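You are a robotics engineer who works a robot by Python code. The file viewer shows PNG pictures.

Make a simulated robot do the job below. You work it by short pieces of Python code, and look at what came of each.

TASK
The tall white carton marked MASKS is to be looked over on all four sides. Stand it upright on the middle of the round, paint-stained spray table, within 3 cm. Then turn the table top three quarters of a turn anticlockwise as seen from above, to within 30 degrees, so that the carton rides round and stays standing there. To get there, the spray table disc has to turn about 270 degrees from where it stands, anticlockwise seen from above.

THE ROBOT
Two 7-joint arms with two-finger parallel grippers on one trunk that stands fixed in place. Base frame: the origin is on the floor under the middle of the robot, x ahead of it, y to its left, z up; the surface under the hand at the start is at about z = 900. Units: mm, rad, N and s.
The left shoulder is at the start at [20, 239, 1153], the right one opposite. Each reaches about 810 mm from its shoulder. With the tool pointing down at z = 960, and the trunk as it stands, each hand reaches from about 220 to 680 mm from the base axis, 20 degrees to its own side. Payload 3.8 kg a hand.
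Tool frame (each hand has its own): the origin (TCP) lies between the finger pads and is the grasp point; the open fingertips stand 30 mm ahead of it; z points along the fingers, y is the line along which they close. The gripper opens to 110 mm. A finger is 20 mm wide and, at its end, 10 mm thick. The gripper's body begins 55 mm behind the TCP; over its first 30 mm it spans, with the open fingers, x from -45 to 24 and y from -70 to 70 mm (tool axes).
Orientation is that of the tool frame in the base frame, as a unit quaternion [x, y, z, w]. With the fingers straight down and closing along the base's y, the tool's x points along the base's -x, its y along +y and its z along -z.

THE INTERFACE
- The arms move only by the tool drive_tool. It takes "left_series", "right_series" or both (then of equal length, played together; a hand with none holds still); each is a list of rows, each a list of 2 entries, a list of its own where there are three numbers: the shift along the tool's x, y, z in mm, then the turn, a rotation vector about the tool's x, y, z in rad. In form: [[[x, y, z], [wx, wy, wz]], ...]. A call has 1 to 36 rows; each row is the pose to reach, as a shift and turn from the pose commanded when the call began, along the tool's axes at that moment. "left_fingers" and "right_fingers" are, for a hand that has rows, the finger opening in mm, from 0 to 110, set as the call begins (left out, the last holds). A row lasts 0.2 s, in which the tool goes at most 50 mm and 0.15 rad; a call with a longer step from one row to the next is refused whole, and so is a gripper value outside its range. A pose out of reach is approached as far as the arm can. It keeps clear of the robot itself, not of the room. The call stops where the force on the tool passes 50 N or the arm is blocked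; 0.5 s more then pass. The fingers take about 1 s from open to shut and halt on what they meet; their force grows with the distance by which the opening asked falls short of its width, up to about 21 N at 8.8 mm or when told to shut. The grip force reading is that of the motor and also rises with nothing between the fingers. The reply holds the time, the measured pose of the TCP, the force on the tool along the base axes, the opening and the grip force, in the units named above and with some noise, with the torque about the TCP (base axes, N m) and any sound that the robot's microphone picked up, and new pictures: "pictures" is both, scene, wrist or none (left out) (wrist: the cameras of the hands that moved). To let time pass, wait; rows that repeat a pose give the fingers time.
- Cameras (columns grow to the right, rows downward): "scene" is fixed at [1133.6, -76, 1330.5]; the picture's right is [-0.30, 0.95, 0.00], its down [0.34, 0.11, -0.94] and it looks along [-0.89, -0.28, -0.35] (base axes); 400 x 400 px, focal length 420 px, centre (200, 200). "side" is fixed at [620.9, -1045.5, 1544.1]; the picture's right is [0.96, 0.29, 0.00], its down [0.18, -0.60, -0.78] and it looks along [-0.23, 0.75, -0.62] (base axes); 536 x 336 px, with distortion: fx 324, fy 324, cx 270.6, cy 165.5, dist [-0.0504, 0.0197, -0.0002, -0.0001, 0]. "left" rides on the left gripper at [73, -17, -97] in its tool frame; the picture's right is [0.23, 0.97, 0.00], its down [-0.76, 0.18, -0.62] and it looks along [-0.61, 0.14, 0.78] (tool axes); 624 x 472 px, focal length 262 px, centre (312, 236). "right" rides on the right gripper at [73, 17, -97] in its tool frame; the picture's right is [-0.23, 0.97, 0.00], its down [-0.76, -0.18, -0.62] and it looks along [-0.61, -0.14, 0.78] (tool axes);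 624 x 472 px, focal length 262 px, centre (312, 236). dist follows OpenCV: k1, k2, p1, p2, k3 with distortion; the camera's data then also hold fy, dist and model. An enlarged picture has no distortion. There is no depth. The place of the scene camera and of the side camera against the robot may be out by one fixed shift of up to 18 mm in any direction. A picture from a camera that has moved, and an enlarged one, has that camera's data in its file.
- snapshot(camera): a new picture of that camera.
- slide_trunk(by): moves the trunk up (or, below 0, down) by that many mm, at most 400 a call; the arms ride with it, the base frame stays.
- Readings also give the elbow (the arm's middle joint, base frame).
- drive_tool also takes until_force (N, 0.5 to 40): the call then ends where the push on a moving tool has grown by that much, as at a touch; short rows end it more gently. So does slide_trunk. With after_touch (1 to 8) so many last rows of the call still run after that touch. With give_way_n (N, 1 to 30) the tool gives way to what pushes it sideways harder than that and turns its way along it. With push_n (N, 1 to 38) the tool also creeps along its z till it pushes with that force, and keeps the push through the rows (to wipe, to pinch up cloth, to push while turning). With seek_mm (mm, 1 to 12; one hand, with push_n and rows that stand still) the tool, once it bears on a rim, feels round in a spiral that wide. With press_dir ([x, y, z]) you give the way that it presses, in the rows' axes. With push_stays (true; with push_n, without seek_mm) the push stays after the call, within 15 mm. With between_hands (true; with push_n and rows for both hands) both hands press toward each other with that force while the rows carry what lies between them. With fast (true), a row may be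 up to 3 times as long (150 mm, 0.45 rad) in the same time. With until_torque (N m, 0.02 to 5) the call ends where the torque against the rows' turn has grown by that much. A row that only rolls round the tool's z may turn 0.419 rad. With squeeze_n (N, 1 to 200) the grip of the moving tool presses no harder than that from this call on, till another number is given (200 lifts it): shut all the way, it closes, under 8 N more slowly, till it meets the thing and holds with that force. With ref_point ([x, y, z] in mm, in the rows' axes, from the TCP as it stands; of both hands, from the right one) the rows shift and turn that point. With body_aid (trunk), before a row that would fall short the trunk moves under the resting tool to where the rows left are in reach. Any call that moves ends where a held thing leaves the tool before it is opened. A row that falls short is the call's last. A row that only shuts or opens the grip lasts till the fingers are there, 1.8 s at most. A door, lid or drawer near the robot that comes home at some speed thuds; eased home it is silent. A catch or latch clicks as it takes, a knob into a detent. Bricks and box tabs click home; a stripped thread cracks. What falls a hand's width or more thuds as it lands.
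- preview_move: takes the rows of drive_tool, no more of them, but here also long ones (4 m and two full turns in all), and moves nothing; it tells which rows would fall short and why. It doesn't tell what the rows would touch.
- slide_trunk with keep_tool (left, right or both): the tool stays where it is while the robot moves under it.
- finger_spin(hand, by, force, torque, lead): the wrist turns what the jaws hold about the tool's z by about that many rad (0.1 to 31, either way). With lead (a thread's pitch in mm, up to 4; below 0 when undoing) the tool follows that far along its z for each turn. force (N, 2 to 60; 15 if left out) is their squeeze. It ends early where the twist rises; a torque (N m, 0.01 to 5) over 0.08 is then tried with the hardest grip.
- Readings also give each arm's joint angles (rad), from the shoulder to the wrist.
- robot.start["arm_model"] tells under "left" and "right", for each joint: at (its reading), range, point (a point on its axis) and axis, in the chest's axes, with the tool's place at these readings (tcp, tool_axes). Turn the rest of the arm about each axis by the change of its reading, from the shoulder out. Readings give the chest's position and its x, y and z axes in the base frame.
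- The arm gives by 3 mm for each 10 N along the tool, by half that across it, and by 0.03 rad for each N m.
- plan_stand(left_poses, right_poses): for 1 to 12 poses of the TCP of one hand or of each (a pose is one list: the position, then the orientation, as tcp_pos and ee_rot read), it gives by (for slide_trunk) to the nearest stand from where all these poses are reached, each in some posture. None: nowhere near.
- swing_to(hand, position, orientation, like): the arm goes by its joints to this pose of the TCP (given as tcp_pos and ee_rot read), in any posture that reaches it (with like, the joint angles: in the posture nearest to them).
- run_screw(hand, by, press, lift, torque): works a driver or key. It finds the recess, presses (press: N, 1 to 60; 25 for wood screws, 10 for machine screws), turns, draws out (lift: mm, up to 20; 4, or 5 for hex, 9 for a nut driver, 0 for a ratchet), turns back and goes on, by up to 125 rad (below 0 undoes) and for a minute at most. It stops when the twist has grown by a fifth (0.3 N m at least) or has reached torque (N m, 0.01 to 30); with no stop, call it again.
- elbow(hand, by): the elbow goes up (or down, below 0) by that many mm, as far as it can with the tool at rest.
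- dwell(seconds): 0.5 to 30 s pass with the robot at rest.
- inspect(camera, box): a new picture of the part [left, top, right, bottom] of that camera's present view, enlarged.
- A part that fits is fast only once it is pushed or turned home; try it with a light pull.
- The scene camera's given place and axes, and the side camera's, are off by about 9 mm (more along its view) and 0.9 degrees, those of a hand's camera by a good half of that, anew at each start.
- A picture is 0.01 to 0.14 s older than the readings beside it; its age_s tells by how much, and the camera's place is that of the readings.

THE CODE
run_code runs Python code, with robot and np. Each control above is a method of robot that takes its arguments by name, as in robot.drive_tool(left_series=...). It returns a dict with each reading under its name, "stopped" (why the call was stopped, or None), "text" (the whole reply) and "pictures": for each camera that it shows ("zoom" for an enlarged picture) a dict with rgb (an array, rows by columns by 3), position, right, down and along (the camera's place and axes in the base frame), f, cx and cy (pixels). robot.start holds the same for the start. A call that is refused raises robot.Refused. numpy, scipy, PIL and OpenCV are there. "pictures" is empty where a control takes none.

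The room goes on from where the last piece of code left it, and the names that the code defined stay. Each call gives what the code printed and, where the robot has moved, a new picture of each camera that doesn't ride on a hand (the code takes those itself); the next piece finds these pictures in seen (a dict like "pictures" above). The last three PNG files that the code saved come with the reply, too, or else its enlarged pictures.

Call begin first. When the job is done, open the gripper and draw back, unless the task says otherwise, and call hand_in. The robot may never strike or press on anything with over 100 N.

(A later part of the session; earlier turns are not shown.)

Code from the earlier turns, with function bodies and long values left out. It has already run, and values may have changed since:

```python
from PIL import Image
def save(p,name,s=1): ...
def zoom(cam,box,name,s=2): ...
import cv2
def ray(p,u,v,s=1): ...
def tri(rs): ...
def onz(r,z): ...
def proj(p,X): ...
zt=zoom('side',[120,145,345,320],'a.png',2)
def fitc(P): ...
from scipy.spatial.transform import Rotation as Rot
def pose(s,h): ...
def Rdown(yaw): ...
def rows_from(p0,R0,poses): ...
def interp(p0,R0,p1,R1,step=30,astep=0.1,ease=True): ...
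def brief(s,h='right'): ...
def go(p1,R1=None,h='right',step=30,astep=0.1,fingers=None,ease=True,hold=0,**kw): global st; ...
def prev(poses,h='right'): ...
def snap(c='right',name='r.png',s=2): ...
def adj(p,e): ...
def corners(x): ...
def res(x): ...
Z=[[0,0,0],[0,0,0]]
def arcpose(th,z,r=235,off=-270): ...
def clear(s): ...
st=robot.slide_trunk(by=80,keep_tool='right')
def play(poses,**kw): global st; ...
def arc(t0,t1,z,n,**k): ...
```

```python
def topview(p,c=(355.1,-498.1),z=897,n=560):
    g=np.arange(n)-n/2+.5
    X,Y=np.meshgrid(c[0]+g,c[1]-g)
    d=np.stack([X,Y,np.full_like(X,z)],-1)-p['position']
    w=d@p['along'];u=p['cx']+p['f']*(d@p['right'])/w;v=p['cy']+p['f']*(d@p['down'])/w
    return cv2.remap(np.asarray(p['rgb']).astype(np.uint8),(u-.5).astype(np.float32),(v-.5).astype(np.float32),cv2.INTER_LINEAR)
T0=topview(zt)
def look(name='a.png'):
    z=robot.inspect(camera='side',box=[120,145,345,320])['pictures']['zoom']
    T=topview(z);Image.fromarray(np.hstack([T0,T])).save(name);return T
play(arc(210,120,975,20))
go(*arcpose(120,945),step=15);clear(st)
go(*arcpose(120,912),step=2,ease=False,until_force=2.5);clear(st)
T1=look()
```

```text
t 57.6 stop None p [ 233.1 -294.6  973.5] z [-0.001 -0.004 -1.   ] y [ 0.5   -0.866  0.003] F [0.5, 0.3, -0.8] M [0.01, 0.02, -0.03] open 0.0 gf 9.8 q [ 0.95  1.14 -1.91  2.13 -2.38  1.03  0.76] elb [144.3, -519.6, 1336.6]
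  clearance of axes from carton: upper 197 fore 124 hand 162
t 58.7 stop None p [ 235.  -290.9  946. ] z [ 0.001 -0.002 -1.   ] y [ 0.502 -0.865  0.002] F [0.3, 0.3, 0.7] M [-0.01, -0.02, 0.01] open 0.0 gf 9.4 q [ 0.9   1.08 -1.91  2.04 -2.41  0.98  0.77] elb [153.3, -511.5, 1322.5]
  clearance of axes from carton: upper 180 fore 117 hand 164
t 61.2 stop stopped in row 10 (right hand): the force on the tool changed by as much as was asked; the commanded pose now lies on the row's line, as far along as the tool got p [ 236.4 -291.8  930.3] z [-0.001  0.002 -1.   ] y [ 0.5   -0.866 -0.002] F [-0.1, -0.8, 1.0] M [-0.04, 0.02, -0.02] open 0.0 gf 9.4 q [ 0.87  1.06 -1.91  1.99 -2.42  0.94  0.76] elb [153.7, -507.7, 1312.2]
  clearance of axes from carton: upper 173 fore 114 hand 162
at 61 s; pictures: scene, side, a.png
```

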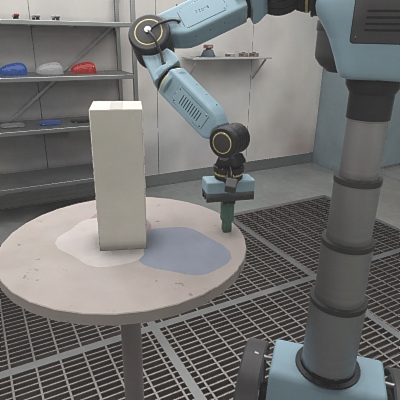

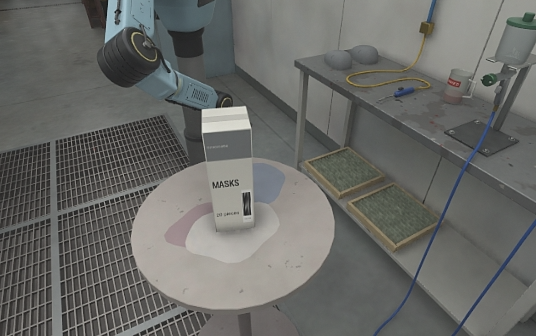

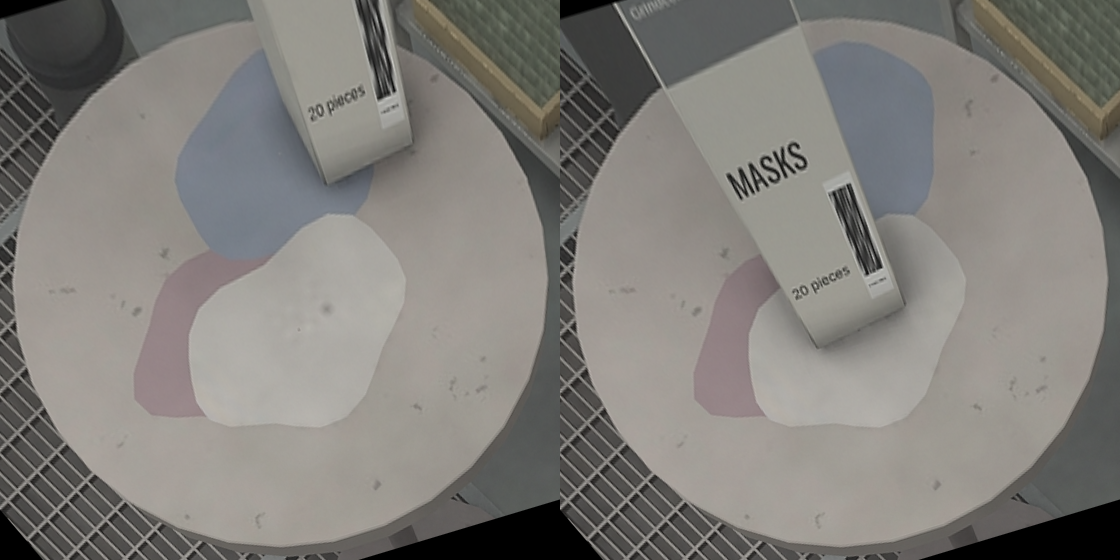

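```python
C0=np.array([354.,-496.])
def stroke(dth,n,push=6,lead=3):
    p0,R0=pose(st,'right')
    ts=np.r_[np.zeros(lead),(1-np.cos(np.pi*np.arange(1,n+1)/n))/2,1,1]
    c=np.r_[C0,0];ps=[]
    for t in ts:
        Q=Rot.from_euler('z',dth*t,degrees=True);ps.append((c+Q.apply(p0-c),Q*R0))
    play(ps,push_n=push);print(st['text'].split('left_tcp')[0],[l for l in st['text'].split('\n') if 'sound' in l or 'right_mean' in l or 'heard' in l])
def ang(T):
    def pol(I):
        lab=cv2.cvtColor(cv2.GaussianBlur(I,(0,0),1.5),cv2.COLOR_RGB2LAB).astype(np.float32)
        a=np.radians(np.arange(0,360,.5))[:,None];r=np.arange(80,240,2)[None]
        P=cv2.remap(lab,(279.5+r*np.cos(a)).astype(np.float32),(279.5-r*np.sin(a)).astype(np.float32),cv2.INTER_LINEAR)[...,1:]
        return P
    A=pol(T0);A1=pol(T1);a=np.arange(0,360,.5)
    A[(a>40)&(a<88)]=A1[(a>40)&(a<88)]
    B=pol(T);m=~((a>65)&(a<165))
    e=[np.minimum(((np.roll(A,k,0)-B)[m]**2).sum(-1),60).mean() for k in range(720)]
    return np.argmin(e)/2,round(float(min(e)),2),round(float(np.median(e)),2)
stroke(20,12)
T=look();print(ang(T))
```

```text
t 64.8 stop None p [ 173.5 -343.8  930. ] z [ 0.008  0.002 -1.   ] y [ 0.765 -0.643  0.005] F [0.7, -1.2, 5.6] M [-0.04, 0.05, -0.02] open 0.0 gf 9.2 q [ 0.82  1.24 -2.01  2.07 -2.59  0.82  0.45] elb [107.7, -536.8, 1344.2]
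  clearance of axes from carton: upper 232 fore 149 hand 164
time: 64.8
 ['right_mean force: [0.83, 0.21, 5.86]']
(np.float64(20.0), 0.51, 18.53)
at 65 s; pictures: scene, side, a.png
```

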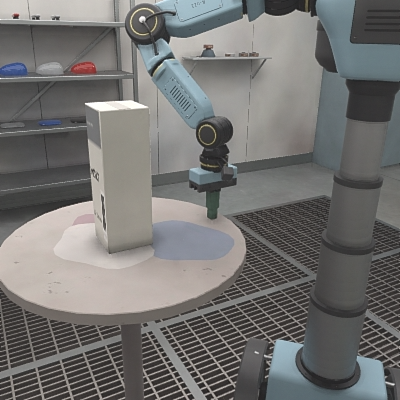

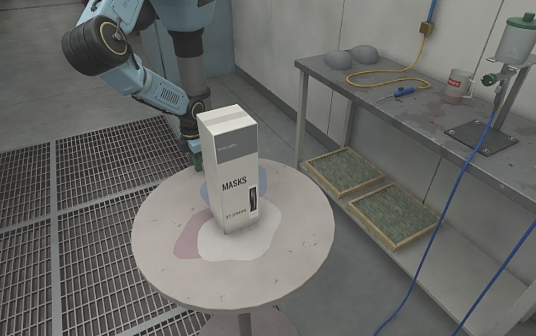

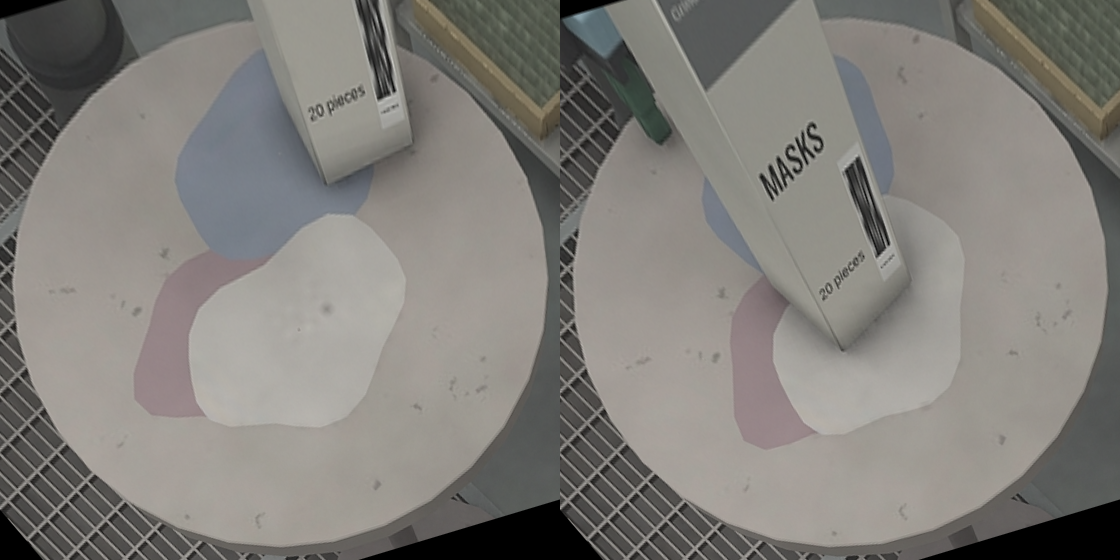

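```python
stroke(70,28,lead=1)
p,Rr=pose(st,'right');go(p+[0,0,40],step=12)
T=look();print(ang(T))
```

```text
t 71.2 stop None p [ 149.3 -612.6  930.1] z [-0.003  0.006 -1.   ] y [0.87  0.494 0.   ] F [2.4, 1.8, 4.8] M [-0.03, -0.07, 0.05] open 0.0 gf 9.9 q [ 0.87  1.5  -2.09  1.41 -1.27  0.37 -2.37] elb [48.5, -558.7, 1396.2]
  clearance of axes from carton: upper 313 fore 164 hand 164
time: 71.2
 ['right_mean force: [2.11, 1.97, 5.18]']
t 72.7 stop None p [ 149.5 -614.   965.9] z [-0.009  0.005 -1.   ] y [ 0.87   0.494 -0.005] F [-0.8, -1.4, 0.9] M [0.0, 0.0, 0.0] open 0.0 gf 9.8 q [ 0.92  1.62 -2.03  1.54 -1.43  0.48 -2.27] elb [17.4, -559.9, 1420.0]
(np.float64(90.0), 1.62, 23.83)
at 73 s; pictures: scene, side, a.png
```

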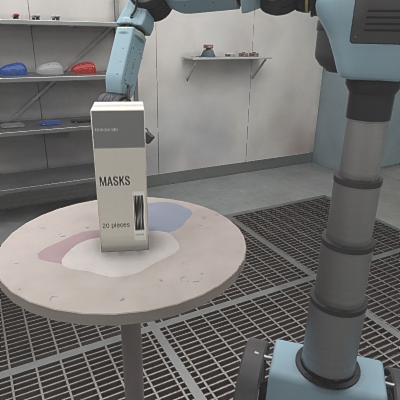

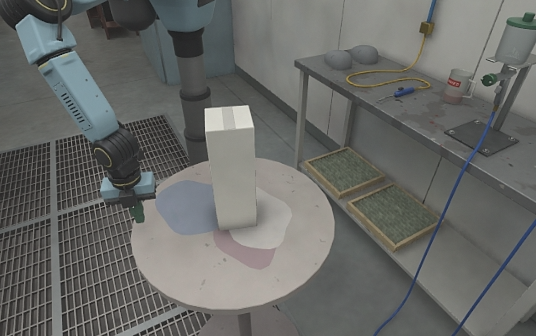

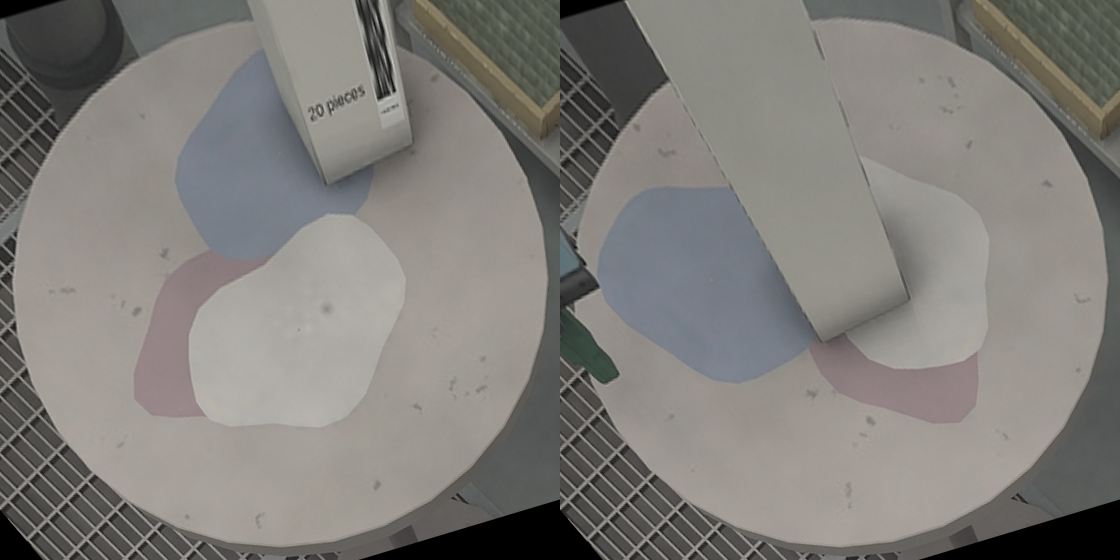

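```python
def quarter(d=90):
    play(arc(210,120,972,22))
    go(*arcpose(120,942),step=15);clear(st)
    go(*arcpose(120,924),step=2,ease=False,until_force=2.5);clear(st)
    assert st['stopped'] and abs(st['right_tcp_pos'][2]-930)<4
    stroke(d,31,lead=3)
    p,Rr=pose(st,'right');go(p+[0,0,42],step=12)
quarter()
T=look();print(ang(T))
```

```text
t 77.5 stop None p [ 233.6 -292.8  974.8] z [ 0.001  0.004 -1.   ] y [ 0.502 -0.865 -0.003] F [0.0, -0.3, -0.6] M [0.03, -0.02, 0.01] open 0.0 gf 9.7 q [ 0.95  1.14 -1.91  2.14 -2.38  1.02  0.76] elb [144.1, -523.2, 1337.5]
  clearance of axes from carton: upper 200 fore 126 hand 164
t 78.8 stop None p [ 236.9 -291.6  942.7] z [ 0.001  0.004 -1.   ] y [ 0.504 -0.864 -0.003] F [0.9, 0.3, 0.7] M [-0.03, -0.02, 0.01] open 0.0 gf 9.2 q [ 0.9   1.08 -1.91  2.03 -2.4   0.96  0.75] elb [151.6, -511.8, 1317.8]
  clearance of axes from carton: upper 180 fore 117 hand 163
t 81.0 stop stopped in row 9 (right hand): the force on the tool changed by as much as was asked; the commanded pose now lies on the row's line, as far along as the tool got p [ 236.7 -292.5  930.6] z [ 0.003 -0.003 -1.   ] y [ 0.502 -0.865  0.004] F [-0.6, -1.2, 0.5] M [0.0, -0.03, -0.04] open 0.0 gf 9.6 q [ 0.87  1.05 -1.91  1.99 -2.43  0.95  0.77] elb [153.3, -503.1, 1311.7]
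  clearance of axes from carton: upper 174 fore 117 hand 163
t 88.3 stop None p [ 151.1 -612.5  928.9] z [ 0.001  0.002 -1.   ] y [0.867 0.498 0.002] F [0.3, 0.3, 5.2] M [-0.01, -0.04, -0.01] open 0.0 gf 9.5 q [ 0.88  1.5  -2.1   1.43 -1.31  0.36 -2.33] elb [47.4, -556.7, 1394.1]
  clearance of axes from carton: upper 312 fore 162 hand 162
time: 88.3
 ['right_mean force: [0.53, 0.81, 6.32]']
t 89.8 stop None p [ 150.1 -612.4  969.8] z [-0.004  0.    -1.   ] y [ 0.868  0.496 -0.004] F [-0.2, -0.6, 0.0] M [0.0, -0.01, -0.01] open 0.0 gf 9.8 q [ 0.93  1.63 -2.03  1.55 -1.46  0.48 -2.25] elb [16.6, -562.8, 1424.8]
(np.float64(179.5), 1.74, 25.49)
at 90 s; pictures: scene, side, a.png
```

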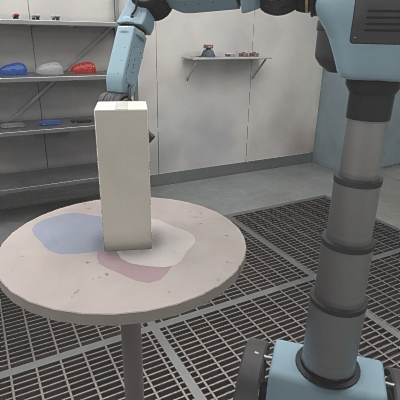

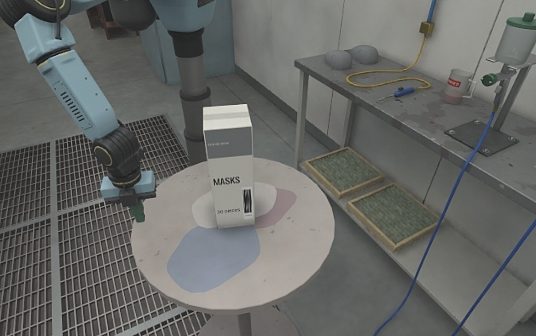

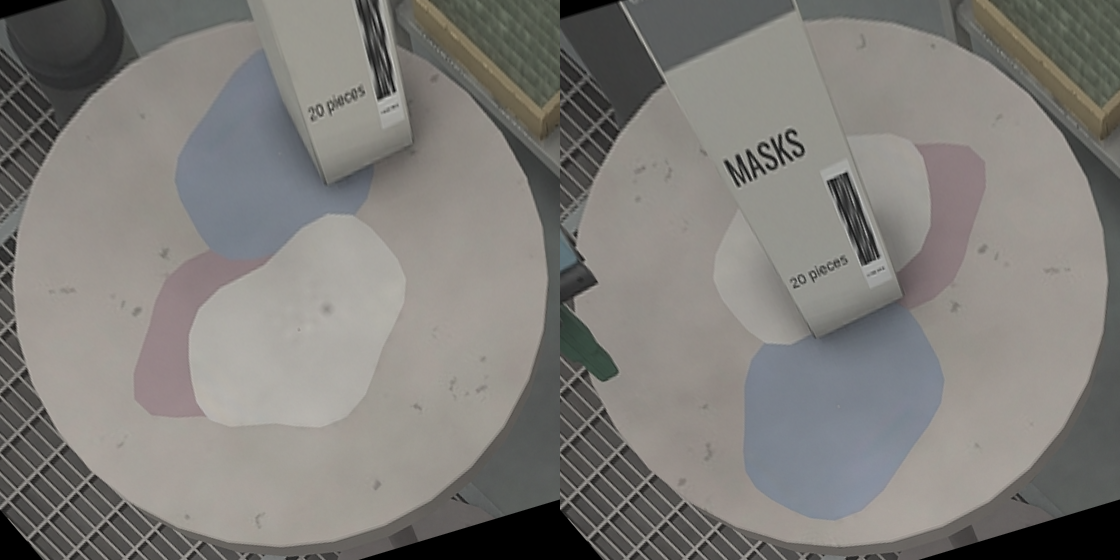

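```python
quarter(90.5)
T=look();print(ang(T))
```

```text
t 94.8 stop None p [ 235.8 -292.6  973.5] z [ 0.006  0.002 -1.   ] y [ 0.5   -0.866  0.002] F [-0.7, -0.7, 0.1] M [0.01, 0.0, -0.01] open 0.0 gf 9.5 q [ 0.96  1.14 -1.92  2.14 -2.38  1.02  0.76] elb [146.7, -520.1, 1336.4]
  clearance of axes from carton: upper 197 fore 125 hand 163
t 95.8 stop None p [ 234.4 -292.   941.6] z [-0.004 -0.001 -1.   ] y [ 0.502 -0.865 -0.001] F [-0.2, -0.1, 0.7] M [0.02, 0.01, -0.03] open 0.0 gf 9.4 q [ 0.9   1.08 -1.92  2.03 -2.4   0.96  0.76] elb [150.9, -506.3, 1320.0]
  clearance of axes from carton: upper 181 fore 120 hand 164
t 97.9 stop stopped in row 8 (right hand): the force on the tool changed by as much as was asked; the commanded pose now lies on the row's line, as far along as the tool got p [ 236.5 -292.   930.3] z [ 0.003  0.003 -1.   ] y [ 0.502 -0.865 -0.001] F [0.1, -0.2, 0.4] M [-0.02, 0.0, 0.04] open 0.0 gf 10.2 q [ 0.88  1.06 -1.92  1.99 -2.42  0.94  0.77] elb [154.6, -508.4, 1311.2]
  clearance of axes from carton: upper 173 fore 115 hand 163
t 105.3 stop None p [ 151.2 -615.7  929.4] z [ 0.005  0.001 -1.   ] y [0.862 0.508 0.005] F [2.5, 0.7, 9.3] M [0.07, 0.02, -0.02] open 0.0 gf 9.4 q [ 0.88  1.5  -2.1   1.41 -1.27  0.36 -2.38] elb [48.2, -557.9, 1394.6]
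  clearance of axes from carton: upper 312 fore 165 hand 163
time: 105.3
 ['right_mean force: [1.99, 1.64, 6.11]']
t 107.1 stop None p [ 152.5 -616.3  969.4] z [-0.001 -0.002 -1.   ] y [ 0.86   0.51  -0.002] F [-0.7, 0.3, 0.5] M [-0.01, 0.02, 0.0] open 0.0 gf 10.3 q [ 0.93  1.63 -2.03  1.54 -1.44  0.48 -2.28] elb [17.7, -564.9, 1420.5]
(np.float64(270.5), 1.67, 21.6)
at 107 s; pictures: scene, side, a.png
```

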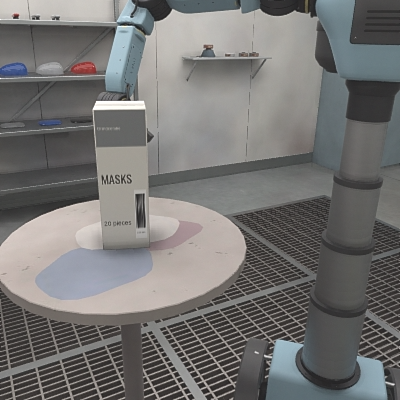

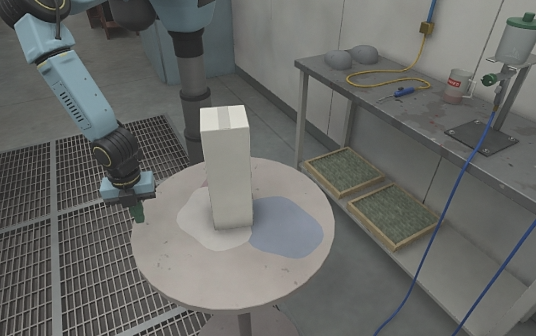

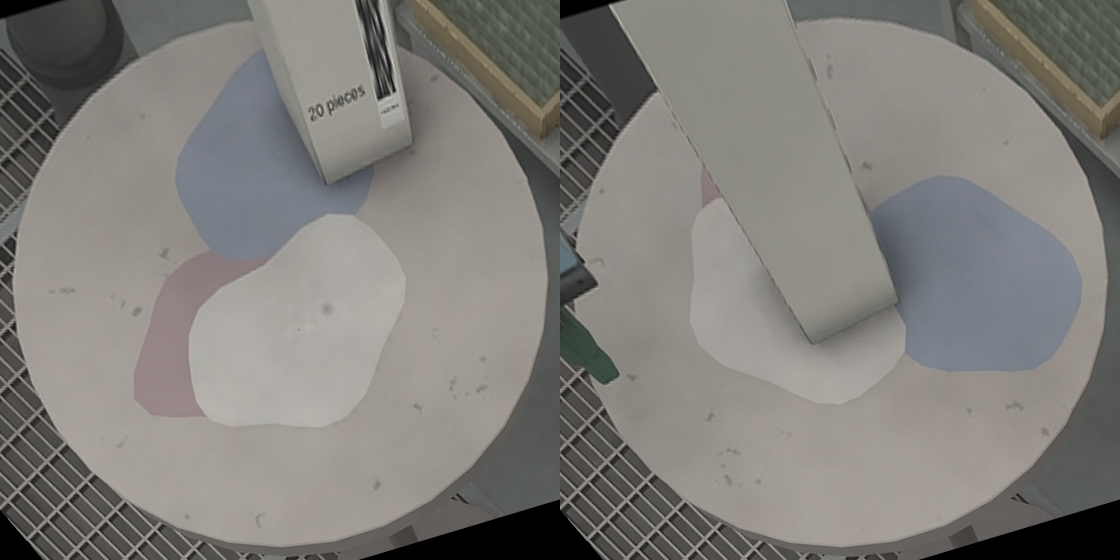

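```python
p,Rr=pose(st,'right')
prev([(np.array([90,-630,1130]),Rdown(-90))])
go((90,-630,1130),Rdown(-90),step=30);clear(st)
st=robot.drive_tool(right_series=[Z]*6,right_fingers=110,squeeze_n=200);brief(st)
st=robot.dwell(seconds=3)
T=look();print(ang(T))
```

```text
every row is in reach
t 109.6 stop None p [  90.1 -629.6 1130.3] z [-0.001  0.004 -1.   ] y [ 1.     0.    -0.001] F [0.1, 0.3, 0.4] M [0.0, 0.03, 0.01] open 0.0 gf 9.4 q [ 0.98  2.14 -1.76  1.87 -1.42  0.82 -1.93] elb [-105.1, -525.5, 1519.0]
  clearance of axes from carton: upper 426 fore 257 hand 224
t 111.7 stop None p [  88.6 -629.7 1129.1] z [-0.004  0.004 -1.   ] y [ 1.     0.    -0.004] F [0.7, 0.3, -0.2] M [0.02, -0.04, -0.02] open 109.9 gf 0.1 q [ 0.98  2.14 -1.76  1.87 -1.43  0.82 -1.93] elb [-105.1, -525.5, 1519.0]
(np.float64(270.5), 1.62, 21.57)
at 115 s; pictures: scene, side, a.png
```

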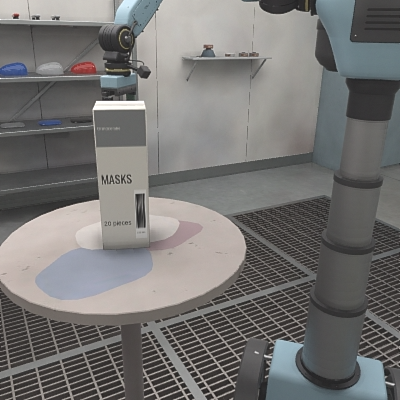

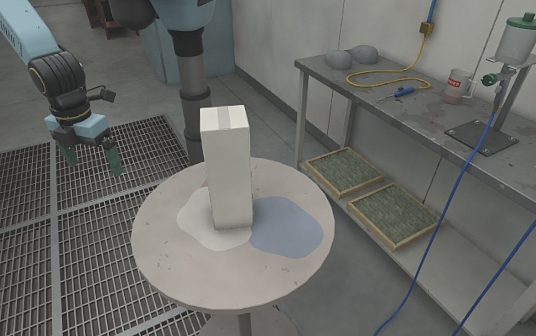

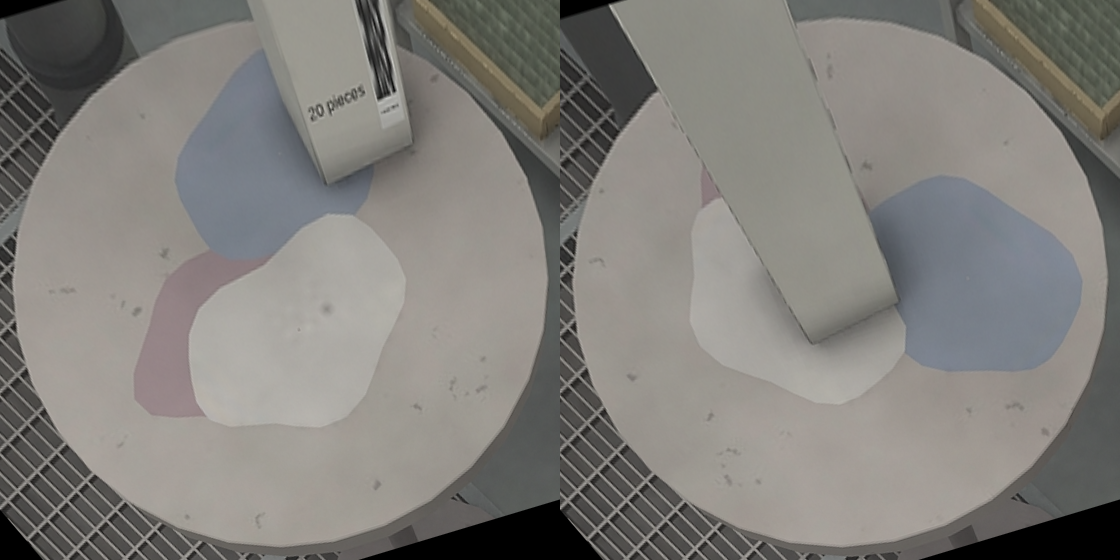

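Request:
hand_in()

```text
Handed in.
```

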